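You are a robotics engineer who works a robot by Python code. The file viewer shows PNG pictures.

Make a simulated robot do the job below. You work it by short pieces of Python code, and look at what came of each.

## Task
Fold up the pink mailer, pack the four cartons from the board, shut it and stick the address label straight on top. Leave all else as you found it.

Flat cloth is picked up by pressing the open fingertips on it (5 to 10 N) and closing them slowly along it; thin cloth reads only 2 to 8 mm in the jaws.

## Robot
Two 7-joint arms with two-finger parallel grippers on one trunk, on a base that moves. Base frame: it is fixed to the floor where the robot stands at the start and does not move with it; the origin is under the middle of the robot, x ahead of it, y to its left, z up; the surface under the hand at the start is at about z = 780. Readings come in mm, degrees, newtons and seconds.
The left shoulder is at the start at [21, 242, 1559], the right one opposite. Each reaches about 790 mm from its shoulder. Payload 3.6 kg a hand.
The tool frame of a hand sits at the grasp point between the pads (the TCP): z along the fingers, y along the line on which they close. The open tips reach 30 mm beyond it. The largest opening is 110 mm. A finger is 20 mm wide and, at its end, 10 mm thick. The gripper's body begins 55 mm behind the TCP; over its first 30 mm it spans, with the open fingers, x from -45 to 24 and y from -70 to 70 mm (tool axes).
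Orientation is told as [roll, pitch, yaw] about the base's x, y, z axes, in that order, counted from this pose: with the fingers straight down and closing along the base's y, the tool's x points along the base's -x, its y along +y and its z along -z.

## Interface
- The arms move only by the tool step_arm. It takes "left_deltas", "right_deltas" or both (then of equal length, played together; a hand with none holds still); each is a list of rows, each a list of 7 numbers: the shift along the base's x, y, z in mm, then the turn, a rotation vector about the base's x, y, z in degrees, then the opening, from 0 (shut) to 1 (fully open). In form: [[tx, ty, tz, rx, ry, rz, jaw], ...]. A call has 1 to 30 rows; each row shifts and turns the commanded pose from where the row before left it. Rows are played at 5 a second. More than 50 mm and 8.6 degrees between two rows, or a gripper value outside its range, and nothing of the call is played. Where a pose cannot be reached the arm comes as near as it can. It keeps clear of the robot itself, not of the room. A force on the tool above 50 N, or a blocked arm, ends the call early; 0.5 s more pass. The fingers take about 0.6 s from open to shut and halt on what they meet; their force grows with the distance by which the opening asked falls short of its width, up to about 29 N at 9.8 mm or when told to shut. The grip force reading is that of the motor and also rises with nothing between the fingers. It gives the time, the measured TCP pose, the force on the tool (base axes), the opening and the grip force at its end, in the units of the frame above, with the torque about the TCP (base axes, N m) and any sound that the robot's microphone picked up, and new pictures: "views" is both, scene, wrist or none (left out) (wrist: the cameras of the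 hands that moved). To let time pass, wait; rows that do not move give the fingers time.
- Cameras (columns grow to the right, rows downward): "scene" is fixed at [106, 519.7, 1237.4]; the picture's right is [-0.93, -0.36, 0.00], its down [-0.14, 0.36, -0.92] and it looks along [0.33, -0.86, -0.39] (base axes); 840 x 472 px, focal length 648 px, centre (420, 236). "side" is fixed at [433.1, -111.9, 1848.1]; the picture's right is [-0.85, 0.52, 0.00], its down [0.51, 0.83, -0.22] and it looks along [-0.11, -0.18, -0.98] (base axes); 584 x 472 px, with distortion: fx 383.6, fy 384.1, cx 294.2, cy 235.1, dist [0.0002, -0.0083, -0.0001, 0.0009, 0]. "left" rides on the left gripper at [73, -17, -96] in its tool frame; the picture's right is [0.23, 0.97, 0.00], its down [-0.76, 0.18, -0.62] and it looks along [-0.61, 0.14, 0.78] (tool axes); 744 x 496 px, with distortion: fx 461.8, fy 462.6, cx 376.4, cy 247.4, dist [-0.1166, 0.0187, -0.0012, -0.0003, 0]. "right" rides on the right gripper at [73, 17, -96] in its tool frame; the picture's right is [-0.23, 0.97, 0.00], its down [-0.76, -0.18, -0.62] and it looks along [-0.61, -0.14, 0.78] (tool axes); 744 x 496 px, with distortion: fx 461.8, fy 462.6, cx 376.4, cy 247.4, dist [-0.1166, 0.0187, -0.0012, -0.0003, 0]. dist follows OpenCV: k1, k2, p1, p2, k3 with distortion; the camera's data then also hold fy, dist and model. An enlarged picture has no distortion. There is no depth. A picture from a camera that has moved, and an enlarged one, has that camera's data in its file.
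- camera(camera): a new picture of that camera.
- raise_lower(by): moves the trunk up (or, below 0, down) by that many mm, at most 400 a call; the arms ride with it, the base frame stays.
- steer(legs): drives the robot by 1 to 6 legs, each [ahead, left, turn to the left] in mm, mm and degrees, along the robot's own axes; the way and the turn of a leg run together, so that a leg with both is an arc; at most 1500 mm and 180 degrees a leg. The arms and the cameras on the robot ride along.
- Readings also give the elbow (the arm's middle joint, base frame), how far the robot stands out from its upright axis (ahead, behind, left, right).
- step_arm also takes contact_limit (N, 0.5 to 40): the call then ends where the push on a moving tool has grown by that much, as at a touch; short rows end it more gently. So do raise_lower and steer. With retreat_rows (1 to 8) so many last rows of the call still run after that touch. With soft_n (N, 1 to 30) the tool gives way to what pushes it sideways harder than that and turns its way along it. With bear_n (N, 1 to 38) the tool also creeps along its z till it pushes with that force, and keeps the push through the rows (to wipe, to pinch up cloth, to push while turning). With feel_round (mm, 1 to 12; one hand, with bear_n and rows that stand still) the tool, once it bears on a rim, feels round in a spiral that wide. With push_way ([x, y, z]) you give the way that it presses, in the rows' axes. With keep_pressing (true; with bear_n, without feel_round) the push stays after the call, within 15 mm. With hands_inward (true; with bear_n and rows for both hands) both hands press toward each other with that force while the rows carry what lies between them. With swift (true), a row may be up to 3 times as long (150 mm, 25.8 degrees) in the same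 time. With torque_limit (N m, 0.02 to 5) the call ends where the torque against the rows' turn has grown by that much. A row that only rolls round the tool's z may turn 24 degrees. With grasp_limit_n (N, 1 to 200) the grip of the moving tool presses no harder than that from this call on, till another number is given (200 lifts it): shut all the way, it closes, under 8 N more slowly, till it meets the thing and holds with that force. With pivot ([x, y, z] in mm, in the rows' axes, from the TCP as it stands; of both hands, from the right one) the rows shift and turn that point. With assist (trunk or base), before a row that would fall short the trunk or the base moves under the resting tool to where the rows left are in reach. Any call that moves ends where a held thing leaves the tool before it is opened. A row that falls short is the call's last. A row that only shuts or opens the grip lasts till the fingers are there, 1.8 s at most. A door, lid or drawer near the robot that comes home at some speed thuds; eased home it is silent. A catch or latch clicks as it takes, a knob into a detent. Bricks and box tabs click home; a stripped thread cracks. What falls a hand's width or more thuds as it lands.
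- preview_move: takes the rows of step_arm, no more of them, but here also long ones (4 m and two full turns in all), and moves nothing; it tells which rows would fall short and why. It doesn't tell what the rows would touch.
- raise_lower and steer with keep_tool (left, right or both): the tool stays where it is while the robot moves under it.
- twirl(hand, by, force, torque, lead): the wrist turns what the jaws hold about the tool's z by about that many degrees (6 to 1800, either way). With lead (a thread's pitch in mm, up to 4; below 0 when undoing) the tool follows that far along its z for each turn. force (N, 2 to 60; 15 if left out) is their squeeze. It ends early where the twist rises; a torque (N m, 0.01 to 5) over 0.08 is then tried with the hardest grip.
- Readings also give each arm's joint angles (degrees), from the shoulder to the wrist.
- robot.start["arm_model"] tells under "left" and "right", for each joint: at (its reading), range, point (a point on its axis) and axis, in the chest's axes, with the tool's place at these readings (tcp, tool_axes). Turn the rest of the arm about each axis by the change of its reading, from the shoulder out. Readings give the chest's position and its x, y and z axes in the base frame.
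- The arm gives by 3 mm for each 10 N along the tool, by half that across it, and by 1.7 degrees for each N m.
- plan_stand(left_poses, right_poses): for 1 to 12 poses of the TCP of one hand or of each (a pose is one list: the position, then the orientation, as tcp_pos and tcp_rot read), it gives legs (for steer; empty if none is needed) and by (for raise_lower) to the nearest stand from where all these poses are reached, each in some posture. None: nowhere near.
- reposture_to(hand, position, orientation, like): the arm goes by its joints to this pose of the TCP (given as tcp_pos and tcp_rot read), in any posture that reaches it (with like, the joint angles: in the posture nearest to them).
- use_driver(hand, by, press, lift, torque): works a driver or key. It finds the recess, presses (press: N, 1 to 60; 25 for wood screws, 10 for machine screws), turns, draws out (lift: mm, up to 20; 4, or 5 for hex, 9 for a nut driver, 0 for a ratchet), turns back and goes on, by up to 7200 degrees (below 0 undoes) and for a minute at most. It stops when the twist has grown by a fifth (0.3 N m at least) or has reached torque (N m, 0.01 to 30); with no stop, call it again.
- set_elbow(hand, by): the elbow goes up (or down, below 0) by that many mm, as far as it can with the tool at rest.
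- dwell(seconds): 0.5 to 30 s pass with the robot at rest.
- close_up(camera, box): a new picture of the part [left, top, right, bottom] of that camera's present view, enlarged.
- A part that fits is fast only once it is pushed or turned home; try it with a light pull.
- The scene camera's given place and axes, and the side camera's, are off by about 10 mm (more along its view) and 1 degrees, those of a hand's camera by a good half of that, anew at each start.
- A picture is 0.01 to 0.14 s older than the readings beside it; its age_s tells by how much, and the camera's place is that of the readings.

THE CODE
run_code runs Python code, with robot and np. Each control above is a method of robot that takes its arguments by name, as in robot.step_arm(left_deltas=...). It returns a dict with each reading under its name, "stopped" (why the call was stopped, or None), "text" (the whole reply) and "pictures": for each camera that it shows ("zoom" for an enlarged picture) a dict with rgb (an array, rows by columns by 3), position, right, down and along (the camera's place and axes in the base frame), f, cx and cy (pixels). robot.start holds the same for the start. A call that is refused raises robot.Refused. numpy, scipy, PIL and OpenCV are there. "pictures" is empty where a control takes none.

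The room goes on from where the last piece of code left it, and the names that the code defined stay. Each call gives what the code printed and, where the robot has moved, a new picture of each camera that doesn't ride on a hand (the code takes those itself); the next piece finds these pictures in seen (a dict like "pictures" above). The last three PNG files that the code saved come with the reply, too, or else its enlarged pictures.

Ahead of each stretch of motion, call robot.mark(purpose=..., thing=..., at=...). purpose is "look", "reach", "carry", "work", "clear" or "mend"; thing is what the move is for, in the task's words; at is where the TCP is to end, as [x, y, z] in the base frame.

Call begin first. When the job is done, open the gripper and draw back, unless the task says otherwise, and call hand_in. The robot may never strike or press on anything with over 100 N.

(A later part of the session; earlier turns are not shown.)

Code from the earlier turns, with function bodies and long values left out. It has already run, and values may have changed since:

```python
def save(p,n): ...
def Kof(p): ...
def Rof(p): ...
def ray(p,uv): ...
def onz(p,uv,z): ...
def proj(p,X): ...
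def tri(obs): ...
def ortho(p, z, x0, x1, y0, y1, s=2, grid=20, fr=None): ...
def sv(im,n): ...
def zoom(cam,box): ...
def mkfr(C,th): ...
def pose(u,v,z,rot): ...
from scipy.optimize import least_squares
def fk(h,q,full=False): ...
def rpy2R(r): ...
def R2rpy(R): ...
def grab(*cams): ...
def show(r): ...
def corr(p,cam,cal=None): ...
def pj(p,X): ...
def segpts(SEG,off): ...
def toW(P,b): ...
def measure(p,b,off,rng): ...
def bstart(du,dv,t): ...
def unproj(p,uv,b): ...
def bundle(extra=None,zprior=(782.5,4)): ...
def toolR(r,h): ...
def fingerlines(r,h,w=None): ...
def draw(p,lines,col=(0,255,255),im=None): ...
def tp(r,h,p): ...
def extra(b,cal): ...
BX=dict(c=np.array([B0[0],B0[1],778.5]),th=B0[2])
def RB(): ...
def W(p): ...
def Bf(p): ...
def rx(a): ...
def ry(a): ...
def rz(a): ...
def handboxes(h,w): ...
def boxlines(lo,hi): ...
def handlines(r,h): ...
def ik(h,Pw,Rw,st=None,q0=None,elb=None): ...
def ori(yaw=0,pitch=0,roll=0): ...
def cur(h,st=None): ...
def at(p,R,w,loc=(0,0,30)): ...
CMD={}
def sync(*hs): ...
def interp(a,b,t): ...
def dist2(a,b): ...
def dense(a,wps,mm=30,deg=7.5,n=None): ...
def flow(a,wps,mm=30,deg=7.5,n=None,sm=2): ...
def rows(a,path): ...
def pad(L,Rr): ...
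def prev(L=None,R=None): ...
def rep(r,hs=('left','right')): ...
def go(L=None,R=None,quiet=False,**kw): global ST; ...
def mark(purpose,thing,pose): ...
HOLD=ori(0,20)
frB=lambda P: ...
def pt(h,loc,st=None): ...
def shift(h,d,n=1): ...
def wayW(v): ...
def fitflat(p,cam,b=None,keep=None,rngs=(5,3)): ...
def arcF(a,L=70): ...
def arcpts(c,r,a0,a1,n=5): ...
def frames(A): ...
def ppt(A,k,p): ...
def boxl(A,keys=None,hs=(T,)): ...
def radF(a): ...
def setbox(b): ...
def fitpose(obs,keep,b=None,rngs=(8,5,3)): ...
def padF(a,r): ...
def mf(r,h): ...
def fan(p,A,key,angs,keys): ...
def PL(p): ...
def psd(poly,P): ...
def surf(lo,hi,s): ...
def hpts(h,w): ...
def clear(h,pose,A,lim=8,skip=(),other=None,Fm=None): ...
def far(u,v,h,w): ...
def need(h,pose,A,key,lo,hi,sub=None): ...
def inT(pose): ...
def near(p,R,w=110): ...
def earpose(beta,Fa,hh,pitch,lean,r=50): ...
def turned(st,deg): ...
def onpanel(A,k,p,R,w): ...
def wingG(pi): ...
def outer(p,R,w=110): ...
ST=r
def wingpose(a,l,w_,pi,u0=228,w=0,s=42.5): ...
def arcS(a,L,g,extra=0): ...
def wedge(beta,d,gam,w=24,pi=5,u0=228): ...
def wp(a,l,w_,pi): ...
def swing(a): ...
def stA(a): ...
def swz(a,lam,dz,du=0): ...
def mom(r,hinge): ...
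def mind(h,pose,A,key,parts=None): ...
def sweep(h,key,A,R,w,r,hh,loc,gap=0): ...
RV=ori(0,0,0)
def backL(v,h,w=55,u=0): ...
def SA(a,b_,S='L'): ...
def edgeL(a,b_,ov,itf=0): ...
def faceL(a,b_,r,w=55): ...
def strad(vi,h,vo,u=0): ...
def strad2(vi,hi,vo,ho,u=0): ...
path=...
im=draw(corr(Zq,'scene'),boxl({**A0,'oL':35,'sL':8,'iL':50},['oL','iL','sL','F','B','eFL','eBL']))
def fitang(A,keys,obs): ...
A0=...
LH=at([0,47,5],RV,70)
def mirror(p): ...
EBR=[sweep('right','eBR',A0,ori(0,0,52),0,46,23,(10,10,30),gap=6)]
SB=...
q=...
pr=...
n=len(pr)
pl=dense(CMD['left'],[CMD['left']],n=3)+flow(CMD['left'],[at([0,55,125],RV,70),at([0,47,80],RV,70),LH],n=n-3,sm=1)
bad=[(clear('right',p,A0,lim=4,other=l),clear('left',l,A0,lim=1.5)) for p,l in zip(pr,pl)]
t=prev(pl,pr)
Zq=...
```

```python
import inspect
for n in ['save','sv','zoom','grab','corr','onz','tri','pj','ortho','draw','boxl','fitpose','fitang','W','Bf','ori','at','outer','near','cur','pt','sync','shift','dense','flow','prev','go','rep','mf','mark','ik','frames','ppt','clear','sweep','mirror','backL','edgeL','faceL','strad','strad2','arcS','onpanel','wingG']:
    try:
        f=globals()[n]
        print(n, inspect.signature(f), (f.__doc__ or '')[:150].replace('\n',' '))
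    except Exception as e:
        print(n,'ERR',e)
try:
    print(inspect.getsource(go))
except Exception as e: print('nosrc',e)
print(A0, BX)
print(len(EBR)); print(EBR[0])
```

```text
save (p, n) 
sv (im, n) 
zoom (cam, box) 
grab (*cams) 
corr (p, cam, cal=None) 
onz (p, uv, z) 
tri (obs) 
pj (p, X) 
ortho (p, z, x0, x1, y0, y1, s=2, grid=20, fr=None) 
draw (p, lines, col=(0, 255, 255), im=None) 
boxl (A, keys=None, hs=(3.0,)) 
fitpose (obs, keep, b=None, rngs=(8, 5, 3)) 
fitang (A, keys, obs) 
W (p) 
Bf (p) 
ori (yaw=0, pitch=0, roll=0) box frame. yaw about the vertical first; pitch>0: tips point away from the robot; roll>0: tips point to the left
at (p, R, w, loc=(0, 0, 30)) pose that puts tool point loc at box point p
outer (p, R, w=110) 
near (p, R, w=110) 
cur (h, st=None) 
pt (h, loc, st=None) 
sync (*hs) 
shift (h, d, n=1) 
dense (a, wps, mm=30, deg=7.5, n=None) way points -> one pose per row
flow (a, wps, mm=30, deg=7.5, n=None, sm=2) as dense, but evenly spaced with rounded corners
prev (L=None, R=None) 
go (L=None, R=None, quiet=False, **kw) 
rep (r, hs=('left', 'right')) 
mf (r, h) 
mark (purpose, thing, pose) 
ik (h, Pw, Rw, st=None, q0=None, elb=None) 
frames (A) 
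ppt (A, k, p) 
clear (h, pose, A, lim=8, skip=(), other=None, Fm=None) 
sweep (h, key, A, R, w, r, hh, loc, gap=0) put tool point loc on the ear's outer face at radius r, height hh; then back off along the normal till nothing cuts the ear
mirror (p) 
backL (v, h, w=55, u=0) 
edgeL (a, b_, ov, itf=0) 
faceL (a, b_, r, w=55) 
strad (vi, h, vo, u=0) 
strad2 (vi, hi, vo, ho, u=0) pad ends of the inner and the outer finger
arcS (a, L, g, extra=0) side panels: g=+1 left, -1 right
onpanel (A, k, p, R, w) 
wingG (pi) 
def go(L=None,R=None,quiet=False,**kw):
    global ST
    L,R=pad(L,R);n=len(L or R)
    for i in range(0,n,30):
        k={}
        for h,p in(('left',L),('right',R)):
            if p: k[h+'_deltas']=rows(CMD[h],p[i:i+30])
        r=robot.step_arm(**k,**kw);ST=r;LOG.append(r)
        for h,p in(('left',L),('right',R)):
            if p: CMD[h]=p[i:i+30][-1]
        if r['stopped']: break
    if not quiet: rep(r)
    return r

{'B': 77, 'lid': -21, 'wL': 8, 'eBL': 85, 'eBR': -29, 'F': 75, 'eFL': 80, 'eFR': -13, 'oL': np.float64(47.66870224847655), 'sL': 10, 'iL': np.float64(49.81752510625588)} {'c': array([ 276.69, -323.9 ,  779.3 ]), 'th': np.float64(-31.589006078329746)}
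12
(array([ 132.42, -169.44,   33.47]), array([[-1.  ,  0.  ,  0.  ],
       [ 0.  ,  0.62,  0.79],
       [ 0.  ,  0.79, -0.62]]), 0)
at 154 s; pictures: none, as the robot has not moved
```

```python
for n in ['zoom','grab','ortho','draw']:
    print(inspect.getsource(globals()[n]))
sync('right');CMD['right']=(CMD['right'][0],CMD['right'][1],0)
for p in EBR: print((p[0]+30*p[1][:,2]).round(1), p[1][:,2].round(2), p[1][:,0].round(2))
app=flow(CMD['right'],[at([131,-196,56],ori(0,0,52),0),EBR[0]],mm=15)
for p in app: print((p[0]+30*p[1][:,2]).round(1),clear('right',p,A0,other=cur('left')))
print(prev(R=app+dense(EBR[0],EBR[1:])))
P=grab('scene','side','right')
im=draw(P['right'],boxl(A0));sv(im,'a')
sv(draw(P['side'],boxl(A0)),'b')
sv(draw(P['scene'],boxl(A0)),'c')
```

```text
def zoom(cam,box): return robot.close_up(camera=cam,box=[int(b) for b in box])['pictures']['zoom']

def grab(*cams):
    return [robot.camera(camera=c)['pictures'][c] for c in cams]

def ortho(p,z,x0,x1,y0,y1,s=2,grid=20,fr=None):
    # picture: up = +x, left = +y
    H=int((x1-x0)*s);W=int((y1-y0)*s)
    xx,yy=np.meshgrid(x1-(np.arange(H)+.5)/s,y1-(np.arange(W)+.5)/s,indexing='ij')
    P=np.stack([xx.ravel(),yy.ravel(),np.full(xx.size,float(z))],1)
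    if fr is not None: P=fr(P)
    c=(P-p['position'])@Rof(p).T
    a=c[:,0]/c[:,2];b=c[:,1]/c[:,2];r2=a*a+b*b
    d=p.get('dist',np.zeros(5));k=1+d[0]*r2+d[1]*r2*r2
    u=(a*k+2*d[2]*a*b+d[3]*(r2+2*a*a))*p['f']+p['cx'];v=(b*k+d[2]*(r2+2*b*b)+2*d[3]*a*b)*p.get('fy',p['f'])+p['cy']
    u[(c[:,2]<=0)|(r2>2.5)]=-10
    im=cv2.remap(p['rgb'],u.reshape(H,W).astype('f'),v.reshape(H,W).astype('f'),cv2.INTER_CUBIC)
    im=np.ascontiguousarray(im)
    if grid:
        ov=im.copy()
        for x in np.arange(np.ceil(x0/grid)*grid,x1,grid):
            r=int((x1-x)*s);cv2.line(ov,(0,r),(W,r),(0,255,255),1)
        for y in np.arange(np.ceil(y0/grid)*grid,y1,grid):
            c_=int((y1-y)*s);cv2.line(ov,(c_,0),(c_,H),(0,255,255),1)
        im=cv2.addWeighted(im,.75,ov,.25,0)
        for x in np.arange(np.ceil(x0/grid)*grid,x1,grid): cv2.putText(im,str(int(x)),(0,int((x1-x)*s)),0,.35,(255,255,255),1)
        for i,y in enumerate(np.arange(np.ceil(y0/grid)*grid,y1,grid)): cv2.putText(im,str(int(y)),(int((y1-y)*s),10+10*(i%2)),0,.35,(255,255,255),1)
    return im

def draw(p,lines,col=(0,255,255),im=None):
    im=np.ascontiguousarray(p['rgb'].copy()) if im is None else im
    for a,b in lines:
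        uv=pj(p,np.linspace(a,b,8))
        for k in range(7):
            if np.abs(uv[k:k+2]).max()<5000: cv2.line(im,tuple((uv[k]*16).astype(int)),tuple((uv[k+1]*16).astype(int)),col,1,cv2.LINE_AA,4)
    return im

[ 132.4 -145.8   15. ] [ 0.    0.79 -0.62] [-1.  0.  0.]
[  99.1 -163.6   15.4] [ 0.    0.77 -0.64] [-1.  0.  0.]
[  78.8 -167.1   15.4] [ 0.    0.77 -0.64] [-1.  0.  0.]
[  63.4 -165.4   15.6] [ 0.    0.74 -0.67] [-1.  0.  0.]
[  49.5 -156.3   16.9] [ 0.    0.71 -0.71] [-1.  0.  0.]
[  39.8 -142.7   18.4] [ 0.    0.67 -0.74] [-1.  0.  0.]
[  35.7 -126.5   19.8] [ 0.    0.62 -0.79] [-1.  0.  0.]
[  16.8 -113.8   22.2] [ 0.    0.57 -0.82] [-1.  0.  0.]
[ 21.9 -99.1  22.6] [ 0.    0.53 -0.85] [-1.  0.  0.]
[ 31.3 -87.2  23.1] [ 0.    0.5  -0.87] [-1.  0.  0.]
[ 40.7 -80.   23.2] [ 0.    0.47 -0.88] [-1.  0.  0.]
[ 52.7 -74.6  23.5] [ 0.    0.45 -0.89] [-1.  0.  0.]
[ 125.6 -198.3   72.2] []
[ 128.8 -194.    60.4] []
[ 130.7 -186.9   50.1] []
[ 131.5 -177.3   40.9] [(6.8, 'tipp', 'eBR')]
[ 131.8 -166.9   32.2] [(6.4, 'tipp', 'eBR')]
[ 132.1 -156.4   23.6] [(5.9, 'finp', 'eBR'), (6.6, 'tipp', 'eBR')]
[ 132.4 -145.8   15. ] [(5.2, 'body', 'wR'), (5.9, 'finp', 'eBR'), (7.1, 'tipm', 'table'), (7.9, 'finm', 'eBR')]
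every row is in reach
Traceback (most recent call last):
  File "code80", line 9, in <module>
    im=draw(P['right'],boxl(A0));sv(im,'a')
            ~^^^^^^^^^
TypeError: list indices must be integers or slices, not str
at 154 s; pictures: scene, side
```

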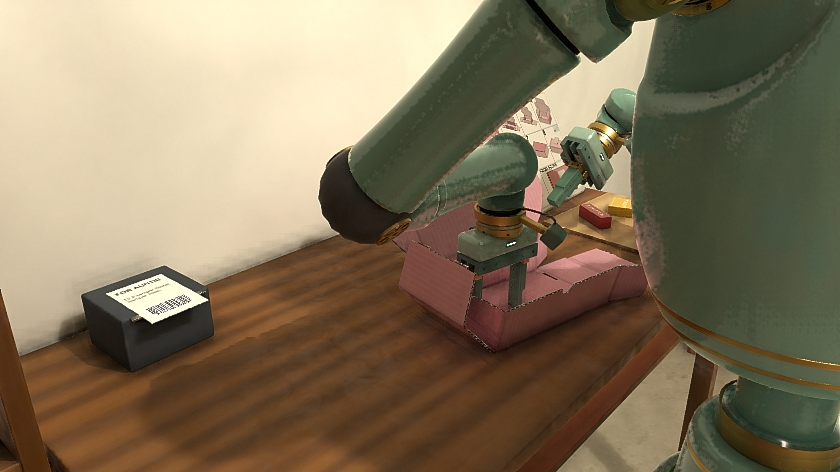

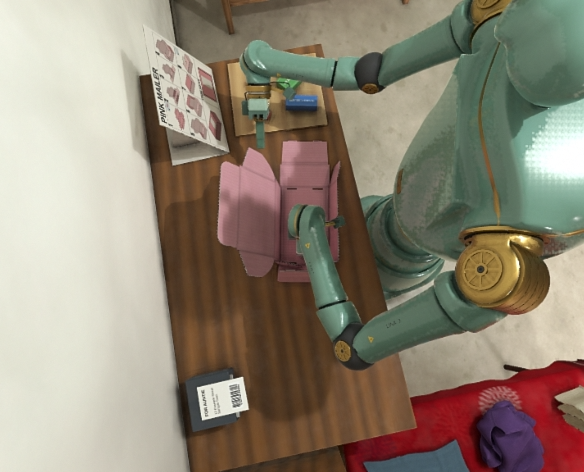

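```python
ps,pd_,pr,pl=grab('scene','side','right','left')
pr=corr(pr,'right');pl=corr(pl,'left');ps=corr(ps,'scene');pd_=corr(pd_,'side')
sv(draw(pr,boxl(A0)),'a');sv(pr['rgb'],'b');sv(draw(pl,boxl(A0)),'c')
```

```text
Traceback (most recent call last):
  File "code81", line 3, in <module>
    sv(draw(pr,boxl(A0)),'a');sv(pr['rgb'],'b');sv(draw(pl,boxl(A0)),'c')
    ~~^^^^^^^^^^^^^^^^^^^^^^^
  File "code4", line 44, in sv
    def sv(im,n): Image.fromarray(im).save(n)
                  ~~~~~~~~~~~~~~~~~~~~~~~~^^^
ValueError: unknown file extension:
at 154 s; pictures: none, as the robot has not moved
```

```python
sv(draw(pr,boxl(A0)),'a.png');sv(pr['rgb'],'b.png');sv(draw(pl,boxl(A0)),'c.png')
```

```text
at 154 s; pictures: a.png, b.png, c.png
```

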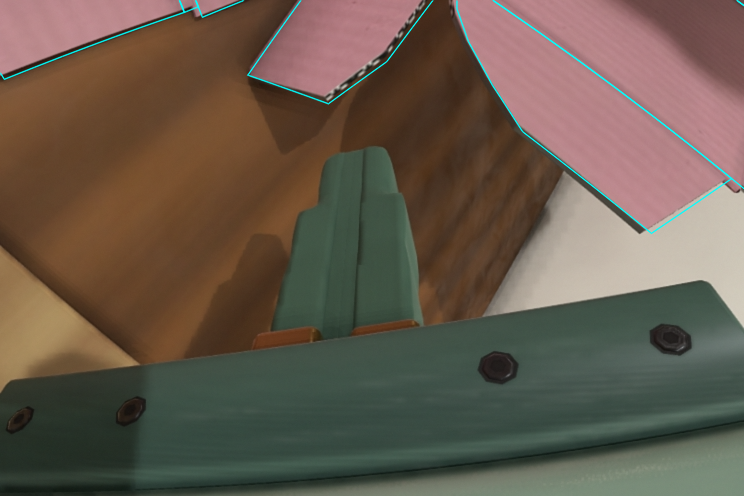

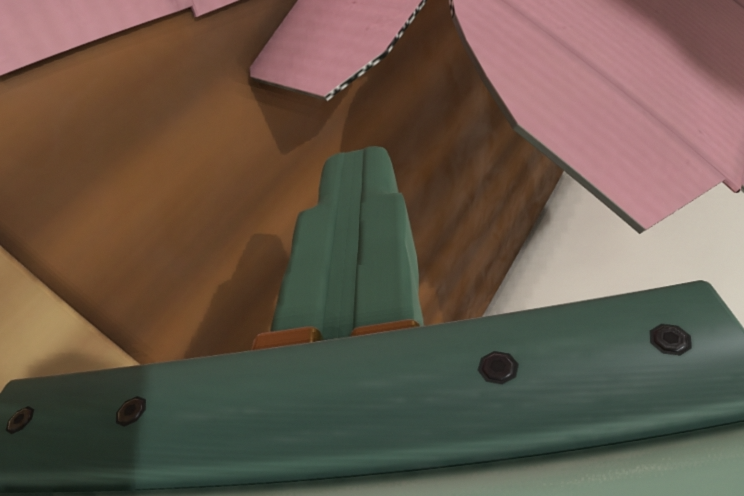

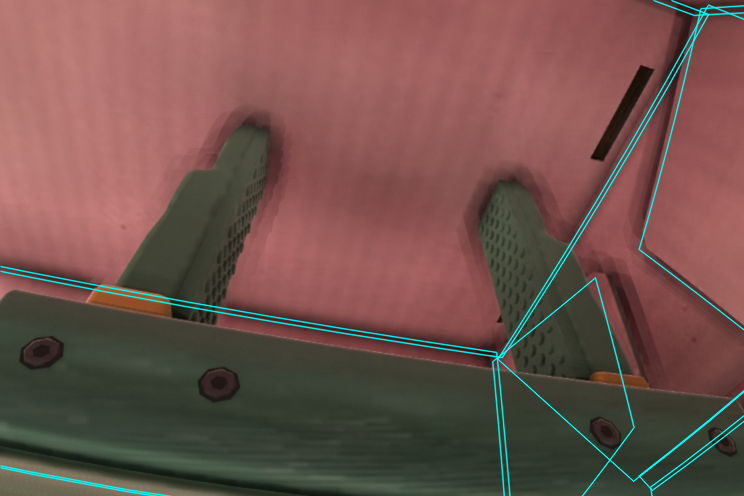

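```python
mark('reach','right back ear of the pink mailer',EBR[0])
r=go(R=app,contact_limit=6)
if not r['stopped']:
    mark('work','right back ear of the pink mailer',EBR[-1])
    sw=dense(EBR[0],EBR[1:5],mm=20)
    r=go(R=sw,contact_limit=5,views='wrist')
    pr=corr(r['pictures']['right'],'right');sv(draw(pr,boxl({**A0,'eBR':60})),'a.png')
```

```text
t 159.1 stopped: None
  left tcp [ 1.83 45.74 33.2 ] tip [ 1.98 45.68  3.2 ] z [ 0.01 -0.   -1.  ] w 69.3 grip 0.1 F [-2.36  4.42 29.9 ] cmd-meas [-1.83  1.26  1.8 ] q [39.3, 32.1, -72.4, 103.5, 74.7, -103.5, 106.7]
  right tcp [ 135.51 -170.71   33.5 ] tip [ 135.54 -147.03   15.07] z [ 0.    0.79 -0.61] w 0.0 grip 21.3 F [ 0.84  0.16 -0.1 ] cmd-meas [-3.09  1.26 -0.03] q [45.9, -3.0, -0.4, 28.9, 80.4, -98.7, 11.0]
  > left_still pressing with: 30
  > right joints allow a turn about the tool's z of: [160.0, -180.0]
  > stops so far: 1, the hardest at 60 N
t 163.4 stopped: None
  left tcp [ 1.88 45.65 33.2 ] tip [ 2.09 45.6   3.2 ] z [ 0.01 -0.   -1.  ] w 69.3 grip 0.0 F [-2.74  4.65 29.1 ] cmd-meas [-1.88  1.35  1.8 ] q [39.3, 32.0, -72.4, 103.4, 74.6, -103.4, 106.6]
  right tcp [  52.56 -179.57   38.  ] tip [  52.64 -158.39   16.75] z [ 0.    0.71 -0.71] w 0.0 grip 20.6 F [ 0.79 -1.28  1.  ] cmd-meas [-3.04  2.07  0.1 ] q [21.2, -1.7, -2.5, 73.6, 82.3, -115.3, 34.5]
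  > left_still pressing with: 30
  > right joints allow a turn about the tool's z of: [140.0, -200.0]
  > stops so far: 1, the hardest at 60 N
at 163 s; pictures: scene, side, a.png
```

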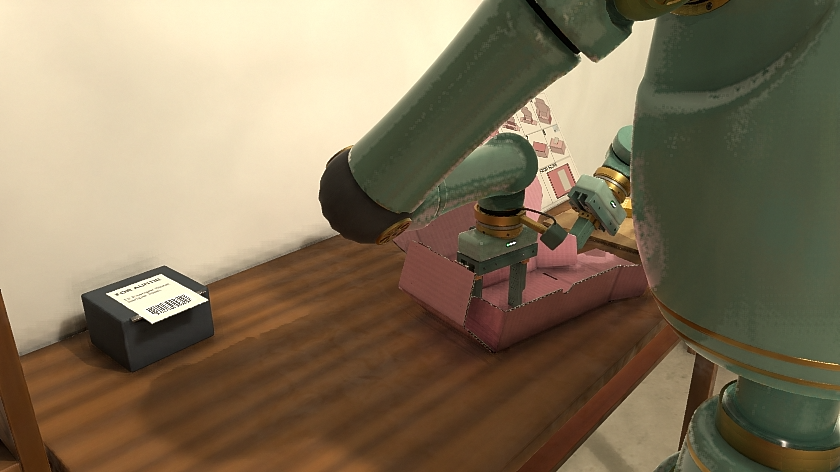

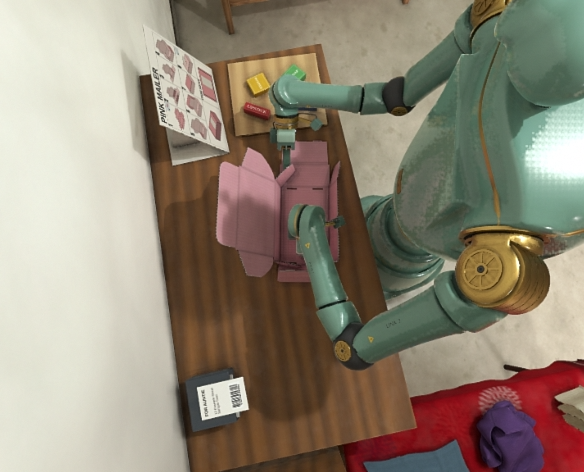

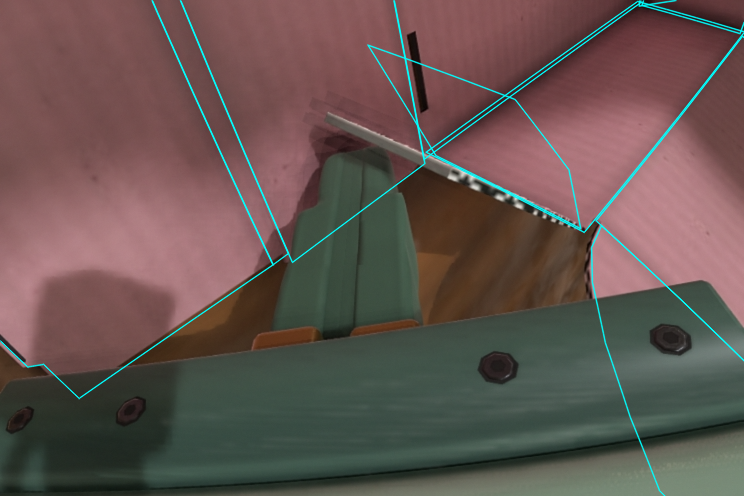

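```python
sw=dense(EBR[4],EBR[5:],mm=20)
r=go(R=sw,contact_limit=5,views='wrist')
pr=corr(r['pictures']['right'],'right');sv(draw(pr,boxl({**A0,'eBR':160})),'a.png')
pl=corr(grab('left')[0],'left');sv(draw(pl,boxl({**A0,'eBR':160})),'b.png')
```

```text
t 168.6 stopped: None
  left tcp [ 1.93 45.57 33.2 ] tip [ 2.14 45.51  3.2 ] z [ 0.01 -0.   -1.  ] w 69.3 grip 0.1 F [-3.12  3.36 29.1 ] cmd-meas [-1.93  1.43  1.8 ] q [39.3, 32.0, -72.4, 103.4, 74.6, -103.4, 106.6]
  right tcp [ 55.82 -90.93  51.3 ] tip [ 55.79 -77.22  24.62] z [-0.    0.46 -0.89] w 0.0 grip 20.9 F [-0.3  -0.66  0.  ] cmd-meas [-3.11  2.69 -1.04] q [22.5, -8.0, -20.5, 79.0, 62.1, -112.1, 52.2]
  > left_still pressing with: 30
  > right joints allow a turn about the tool's z of: [0.0, -230.0]
  > stops so far: 1, the hardest at 60 N
at 169 s; pictures: scene, side, a.png, b.png
```

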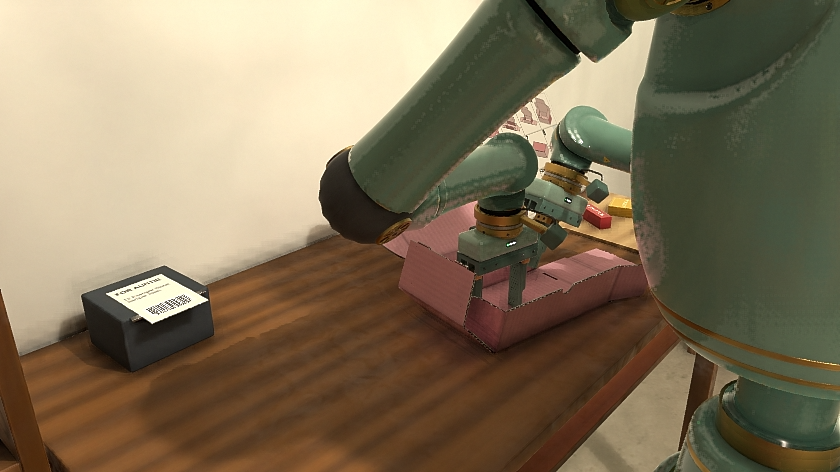

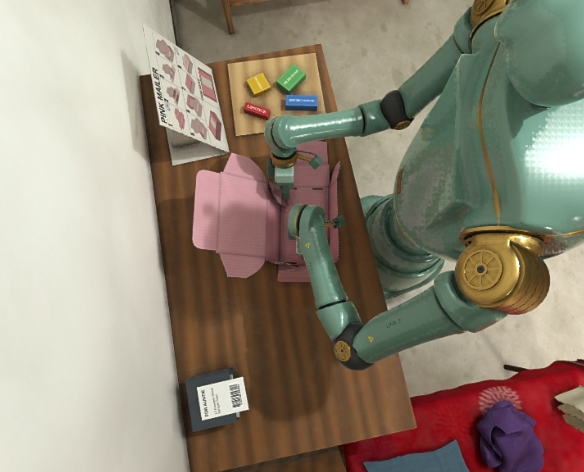

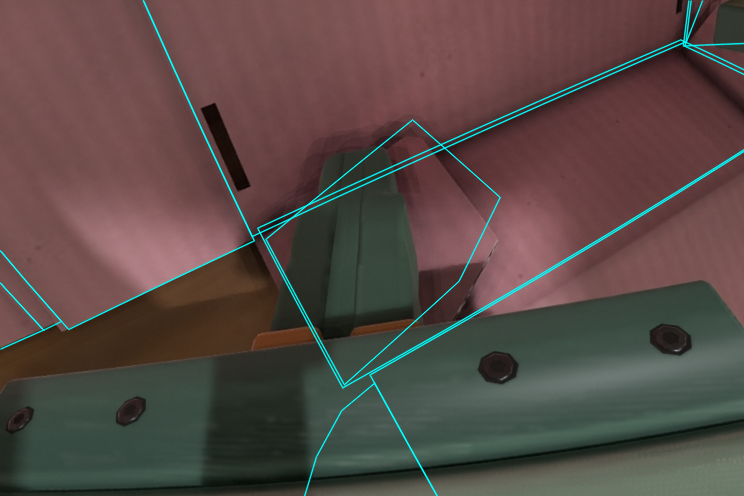

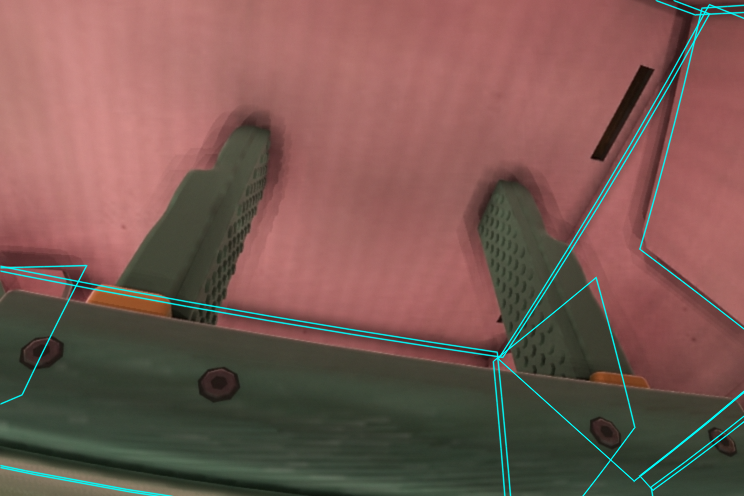

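```python
A1={**A0,'eBR':160}
z1=corr(zoom('side',[170,110,370,300]),'side');z2=corr(zoom('scene',[360,130,660,360]),'scene')
sv(draw(z1,boxl(A1)),'a.png');sv(z2['rgb'],'b.png');sv(z1['rgb'],'c.png')
print(clear('right',cur('right'),A1,lim=15))
```

```text
[(-1.5, 'tipp', 'eBR'), (-1.4, 'tipm', 'eBR'), (-0.9, 'box', 'wR'), (0.9, 'finp', 'eBR'), (4.0, 'finm', 'eBR'), (7.0, 'box', 'lid'), (7.7, 'tipm', 'B'), (8.8, 'tipp', 'B'), (11.4, 'finm', 'B'), (13.0, 'finp', 'B')]
at 169 s; pictures: a.png, b.png, c.png
```

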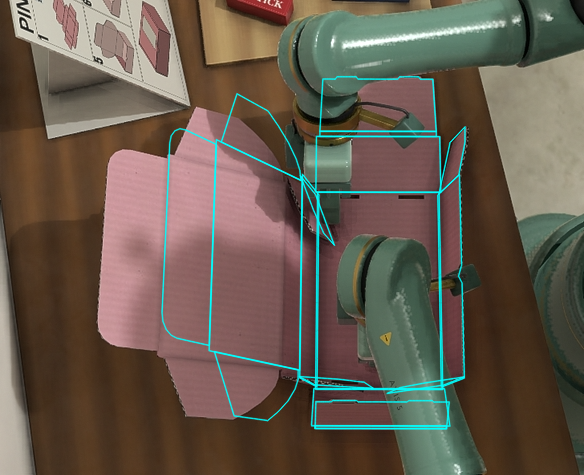

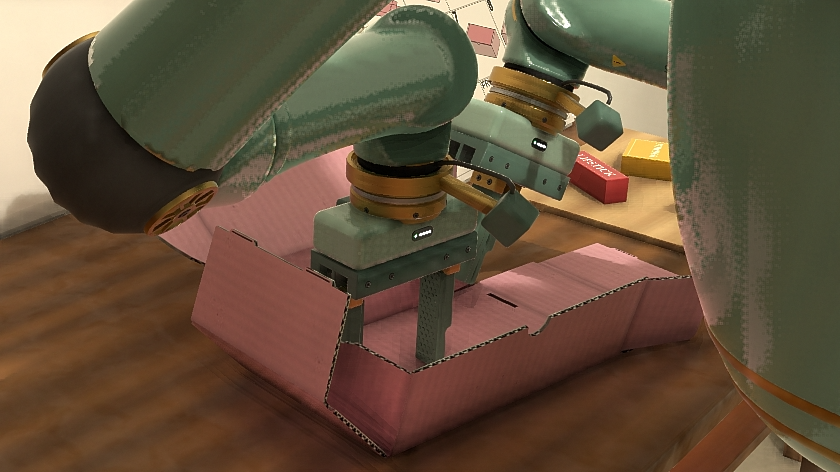

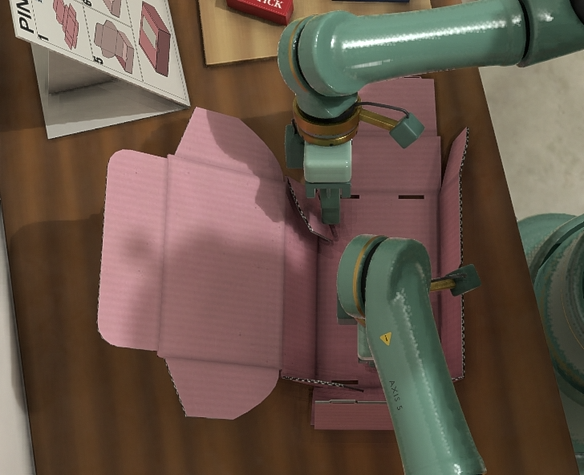

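```python
A1=fitang({**A0,'eBR':150,'B':60},['B','lid','eBR'],[(z1,'B',[140.5,113,3],(281,377)),(z1,'lid',[280.3,105,3],(159,353)),(z1,'lid',[280.3,-105,3],(168,155)),(pr,'eBR',[75,-179.7,0],(412,133)),(pr,'eBR',[122.8,-179.7,0],(497,240))])
sv(draw(z1,boxl(A1)),'a.png');sv(draw(pr,boxl(A1)),'b.png');sv(draw(z2,boxl(A1)),'c.png')
print(clear('right',cur('right'),A1,lim=15))
```

```text
{'B': np.float64(60.2), 'lid': np.float64(-23.9), 'eBR': np.float64(160.7)} [ 0.6  1.4  0.4  4.4  0.6 -0.5  8.6 -3.5  6.3 -0.2]
[(1.1, 'tipp', 'eBR'), (1.9, 'tipm', 'eBR'), (12.2, 'tipm', 'B'), (14.5, 'tipp', 'B'), (14.6, 'finp', 'eBR')]
at 169 s; pictures: a.png, b.png, c.png
```

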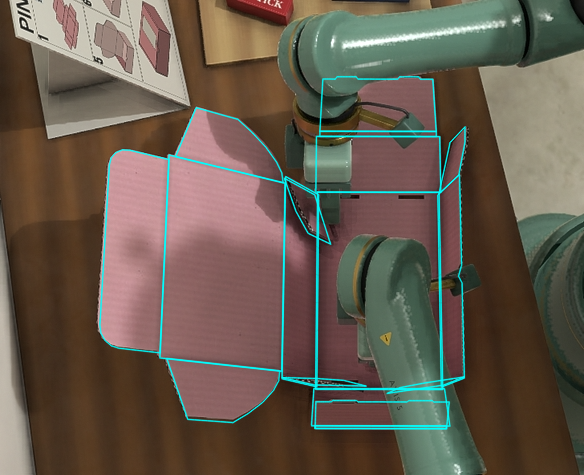

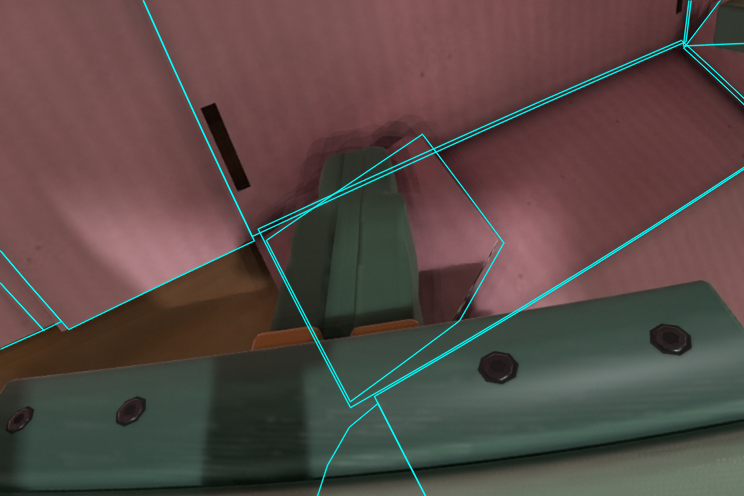

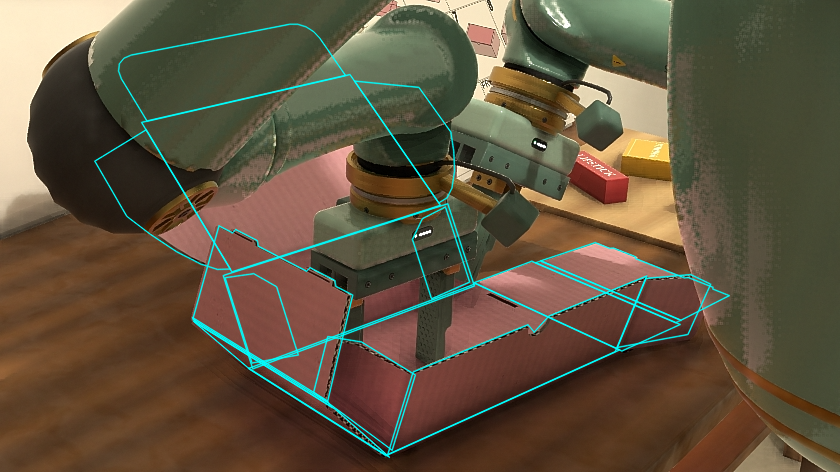

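```python
Ab={**A0,'B':72,'lid':-23,'eBR':92}
EFR=[]
for a,roll,hh,Fa in [(-16,48,14,75),(5,48,14,75),(25,48,15,75),(45,47,16,75),(65,45,17,75),(85,42,19,75),(105,38,21,74),(120,35,22,73),(135,32,23,72),(148,29,23,70),(160,27,23,68)]:
    A={**Ab,'eFR':a,'F':Fa}
    p=sweep('right','eFR',A,ori(0,0,roll),0,50,hh,(0,0,30),gap=(5 if a<-10 else 0))
    EFR.append(p);print(a,(p[0]+30*p[1][:,2]).round(1),clear('right',p,A,lim=8,other=cur('left')))
sync('right');CMD['right']=(CMD['right'][0],CMD['right'][1],0)
wp=[at([18,-80,32],ori(0,0,27),0),at([0,-95,60],ori(0,0,30),0),at([-40,-150,88],ori(0,0,40),0),at([-100,-195,78],ori(0,0,47),0),at([-116,-186,42],ori(0,0,48),0),EFR[0]]
app=flow(CMD['right'],wp,mm=22)
for p in app: print((p[0]+30*p[1][:,2]).round(1),clear('right',p,Ab,other=cur('left')))
print(prev(R=app+dense(EFR[0],EFR[1:])))
```

```text
-16 [-119.6 -151.7   14.1] [(5.0, 'finp', 'eFR'), (6.7, 'tipm', 'table'), (7.1, 'finm', 'eFR')]
5 [ -89.8 -164.4   13.9] [(-0.1, 'finp', 'eFR'), (3.0, 'tipp', 'eFR'), (5.9, 'finm', 'eFR'), (6.0, 'tipm', 'eFR'), (6.5, 'tipm', 'table'), (7.6, 'tipm', 'oR')]
25 [ -66.5 -164.7   14.9] [(-0.0, 'tipp', 'eFR'), (0.9, 'finp', 'eFR'), (4.5, 'tipm', 'oR'), (4.6, 'tipm', 'eFR'), (7.5, 'tipm', 'table')]
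45 [ -48.6 -158.7   16. ] [(-0.0, 'tipp', 'eFR'), (5.7, 'tipm', 'oR'), (6.1, 'tipm', 'eFR'), (6.9, 'finp', 'eFR')]
65 [ -33.5 -145.6   17. ] [(-0.0, 'tipp', 'eFR'), (6.9, 'tipm', 'oR'), (7.3, 'tipm', 'eFR')]
85 [ -25. -127.   19.] [(0.0, 'tipp', 'eFR'), (7.7, 'tipm', 'eFR')]
105 [ -23.5 -110.7   21. ] [(0.0, 'tipp', 'eFR'), (7.2, 'tipm', 'eFR')]
120 [-25.8 -98.9  22.1] [(0.0, 'tipp', 'eFR'), (6.3, 'tipm', 'eFR')]
135 [-31.5 -87.1  23.1] [(0.0, 'tipp', 'eFR'), (4.9, 'tipm', 'eFR')]
148 [-39.6 -77.7  23.1] [(-0.0, 'tipp', 'eFR'), (3.2, 'tipm', 'eFR')]
160 [-49.5 -70.3  22.9] [(0.0, 'tipp', 'eFR'), (1.5, 'tipm', 'eFR')]
[ 36.5 -79.5  29.9] [(-1.4, 'finm', 'eBR'), (6.1, 'finp', 'eBR')]
[ 19.7 -83.8  38.2] [(-1.3, 'finm', 'eBR'), (4.2, 'tipm', 'eBR'), (6.4, 'finp', 'eBR')]
[  6.5 -91.5  49.5] [(2.8, 'tipm', 'eBR'), (4.4, 'finm', 'eBR'), (7.5, 'finp', 'eBR')]
[  -4.6 -102.7   61. ] []
[ -15.5 -116.5   70.5] []
[ -26.8 -131.3   78. ] []
[ -39.2 -145.7   83. ] []
[ -53.3 -159.    84.5] []
[ -68.8 -171.4   83. ] []
[ -84.3 -182.3   79.2] []
[ -97.7 -188.7   71.2] []
[-107.7 -187.9   57.9] []
[-114.  -180.1   42.2] [(3.8, 'tipp', 'eFR'), (5.4, 'tipm', 'eFR')]
[-117.5 -167.2   27.5] [(7.2, 'tipp', 'eFR'), (8.0, 'finp', 'eFR')]
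[-119.6 -151.7   14.1] [(6.7, 'tipm', 'table')]
every row is in reach
at 169 s; pictures: scene, side
```

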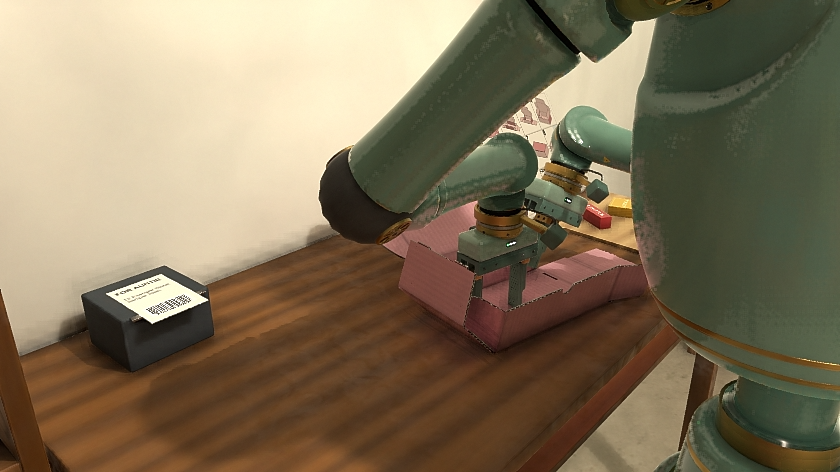

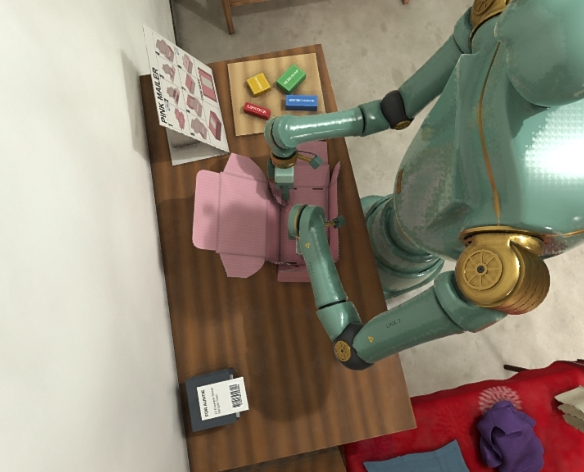

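```python
mark('reach','right front ear of the pink mailer',EFR[0])
r=go(R=app[:11],views='wrist')
pr=corr(r['pictures']['right'],'right');sv(draw(pr,boxl(Ab)),'a.png');sv(pr['rgb'],'b.png')
z1=corr(zoom('side',[170,110,370,300]),'side');sv(draw(z1,boxl(Ab)),'c.png')
```

```text
t 171.3 stopped: None
  left tcp [ 2.02 45.62 33.2 ] tip [ 2.22 45.56  3.2 ] z [ 0.01 -0.   -1.  ] w 69.3 grip 0.1 F [-3.37  5.09 30.  ] cmd-meas [-2.02  1.38  1.8 ] q [39.3, 32.0, -72.4, 103.5, 74.7, -103.4, 106.6]
  right tcp [ -98.71 -208.85   92.3 ] tip [ -98.56 -187.24   71.5 ] z [ 0.01  0.72 -0.69] w 0.0 grip 21.3 F [-0.54  0.49  0.  ] cmd-meas [ 1.02 -1.59 -0.48] q [-5.3, 8.0, -0.3, 114.3, 102.1, -129.4, 53.7]
  > left_still pressing with: 30
  > right joints allow a turn about the tool's z of: [120.0, -110.0]
  > stops so far: 1, the hardest at 60 N
at 171 s; pictures: scene, side, a.png, b.png, c.png
```

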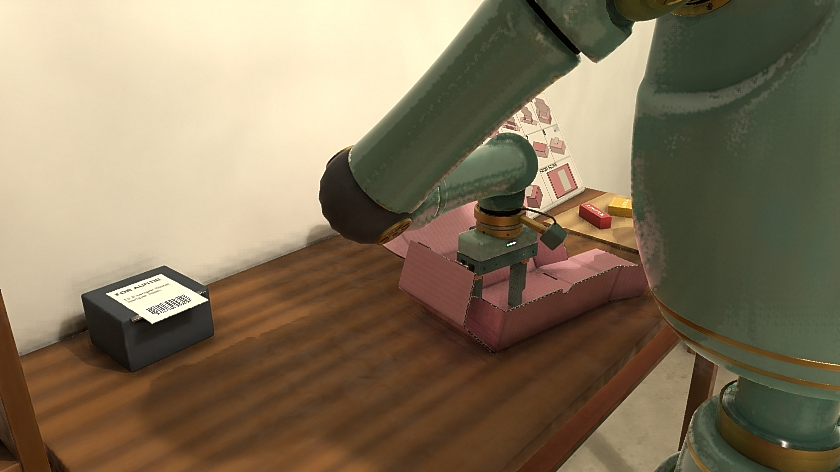

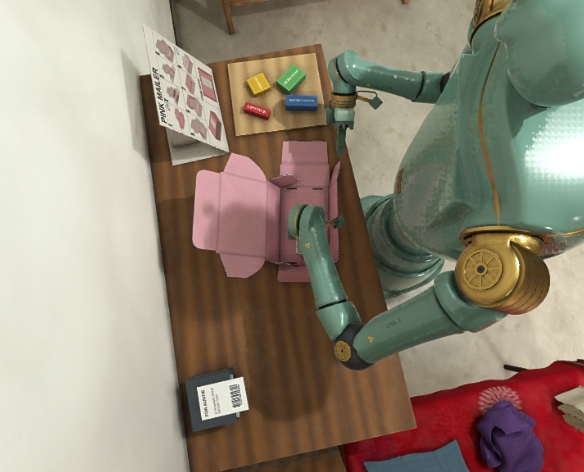

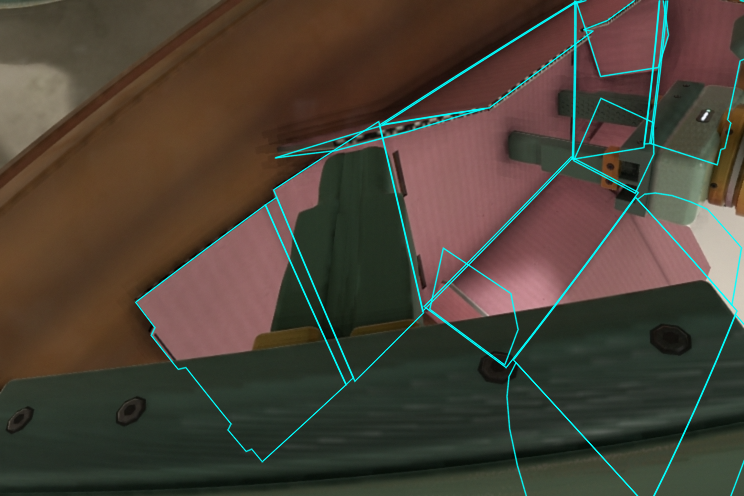

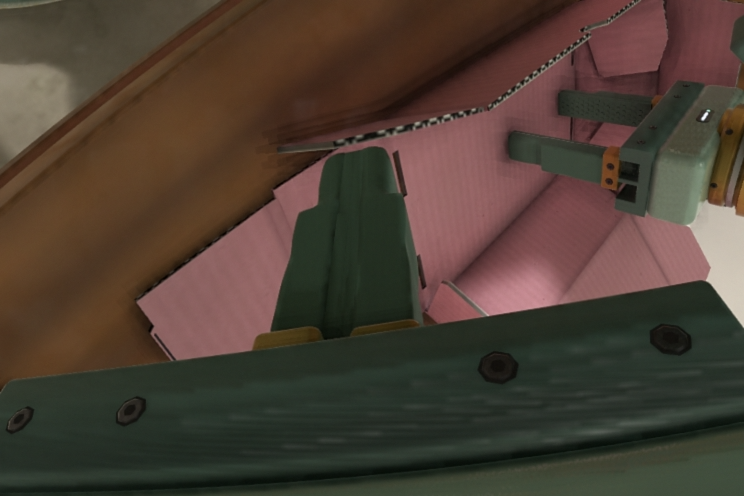

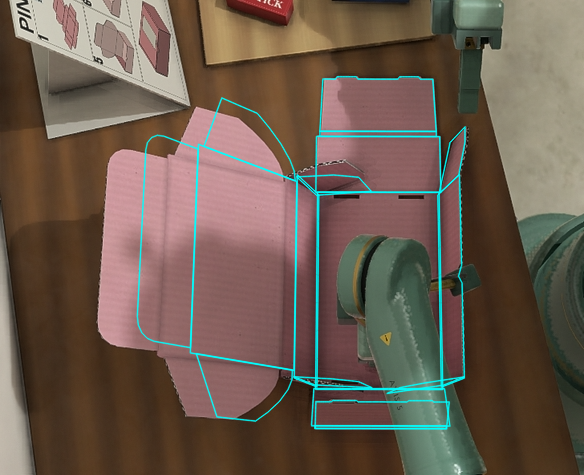

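```python
A0={**A0,'B':60,'lid':-24,'eBR':78}
app2=flow(CMD['right'],[at([-112,-192,55],ori(0,0,48),0),at([-120,-176,34],ori(0,0,48),0),EFR[0]],mm=15)
print([clear('right',p,A0) for p in app2])
r=go(R=app2,contact_limit=6)
if not r['stopped']:
    mark('work','right front ear of the pink mailer',EFR[-1])
    r=go(R=dense(EFR[0],EFR[1:6],mm=20),contact_limit=5,views='wrist')
    pr=corr(r['pictures']['right'],'right');sv(draw(pr,boxl({**A0,'eFR':85})),'a.png')
    z1=corr(zoom('side',[220,110,420,300]),'side');sv(draw(z1,boxl({**A0,'eFR':85})),'c.png')
```

```text
[[], [], [(6.2, 'tipp', 'eFR'), (8.0, 'tipm', 'eFR')], [], [], [(6.7, 'tipm', 'table')]]
t 174.8 stopped: None
  left tcp [ 2.07 45.53 33.2 ] tip [ 2.28 45.48  3.2 ] z [ 0.01 -0.   -1.  ] w 69.4 grip 0.0 F [-3.03  3.77 28.8 ] cmd-meas [-2.07  1.47  1.8 ] q [39.3, 32.0, -72.4, 103.5, 74.7, -103.5, 106.7]
  right tcp [-119.82 -173.     33.5 ] tip [-119.78 -150.91   13.19] z [ 0.    0.74 -0.68] w 0.0 grip 21.1 F [-0.89 -0.08  0.2 ] cmd-meas [ 0.26 -1.01  0.66] q [-10.7, -2.8, 2.2, 107.2, 88.0, -123.7, 36.6]
  > left_still pressing with: 30
  > right joints allow a turn about the tool's z of: [20.0, -210.0]
  > stops so far: 1, the hardest at 60 N
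t 179.9 stopped: None
  left tcp [ 1.68 46.35 35.  ] tip [ 1.89 46.3   5.  ] z [ 0.01 -0.   -1.  ] w 69.4 grip 0.1 F [-2.06  4.49 29.7 ] cmd-meas [-1.68  0.65  0.  ] q [39.3, 32.0, -72.4, 103.5, 74.7, -103.5, 106.7]
  right tcp [ -25.28 -145.38   42.  ] tip [ -25.19 -125.35   19.67] z [ 0.    0.67 -0.74] w 0.0 grip 21.1 F [-1.33 -0.7  -0.2 ] cmd-meas [ 0.31 -1.72 -0.69] q [5.7, -4.0, -5.8, 94.9, 78.8, -119.3, 42.2]
  > left_still pressing with: 30
  > right joints allow a turn about the tool's z of: [10.0, -210.0]
  > stops so far: 1, the hardest at 60 N
at 180 s; pictures: scene, side, a.png, c.png
```

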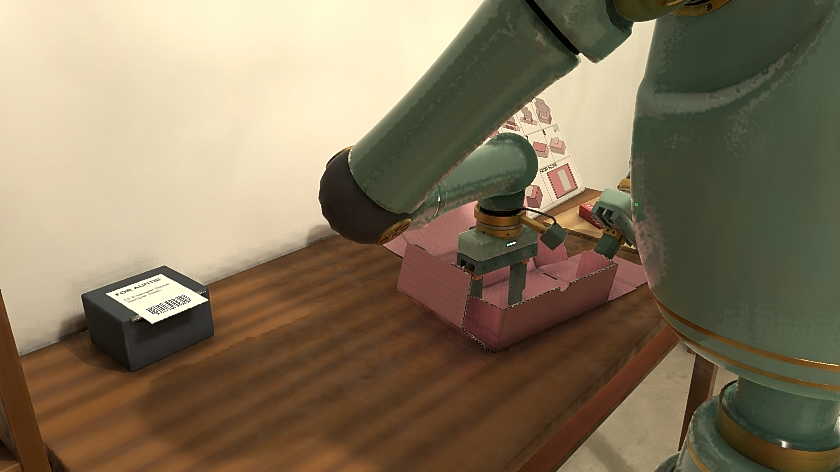

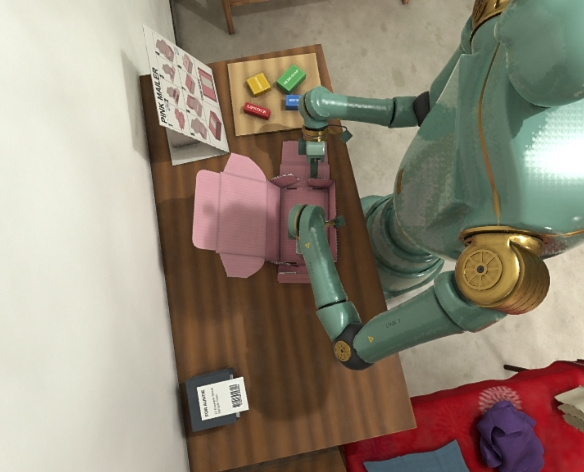

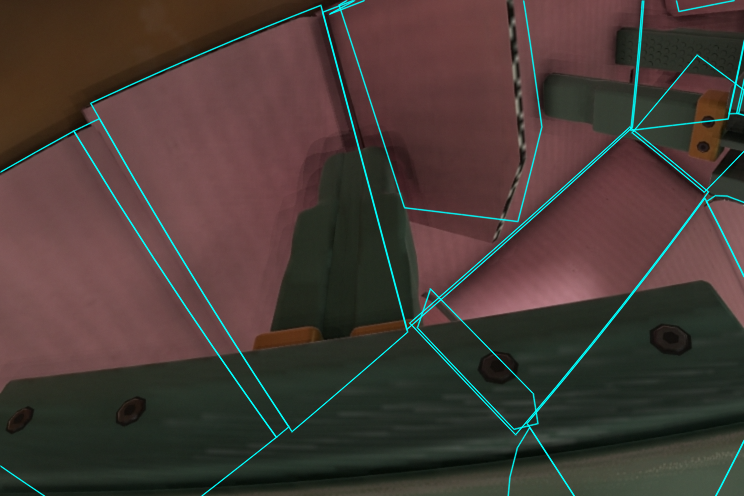

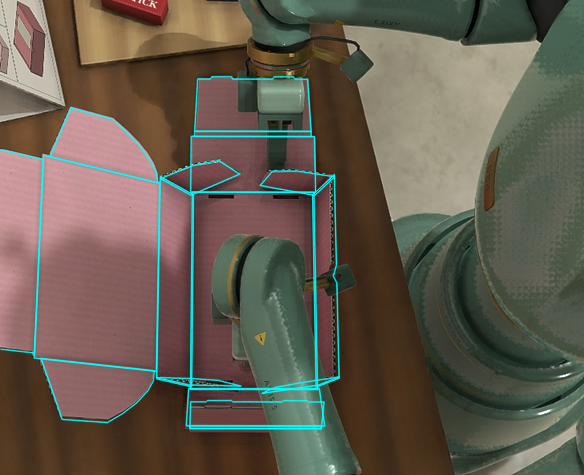

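```python
r=go(R=dense(EFR[5],EFR[6:],mm=20),contact_limit=5,views='wrist')
pr=corr(r['pictures']['right'],'right');sv(draw(pr,boxl({**A0,'eFR':158,'F':72})),'a.png')
z1=corr(zoom('side',[220,110,420,300]),'side');sv(draw(z1,boxl({**A0,'eFR':158,'F':72})),'c.png')
```

```text
t 183.4 stopped: None
  left tcp [ 1.68 46.35 35.  ] tip [ 1.89 46.3   5.  ] z [ 0.01 -0.   -1.  ] w 69.4 grip 0.1 F [-2.86  3.88 29.2 ] cmd-meas [-1.68  0.65  0.  ] q [39.3, 32.0, -72.4, 103.4, 74.6, -103.4, 106.6]
  right tcp [-50.29 -84.1   49.5 ] tip [-50.19 -70.57  22.72] z [ 0.    0.45 -0.89] w 0.0 grip 20.8 F [ 0.67 -1.47  0.2 ] cmd-meas [0.75 0.17 0.13] q [4.0, -3.5, -25.6, 102.7, 61.1, -116.7, 59.7]
  > left_still pressing with: 30
  > right joints allow a turn about the tool's z of: [0.0, -250.0]
  > stops so far: 1, the hardest at 60 N
at 184 s; pictures: scene, side, a.png, c.png
```

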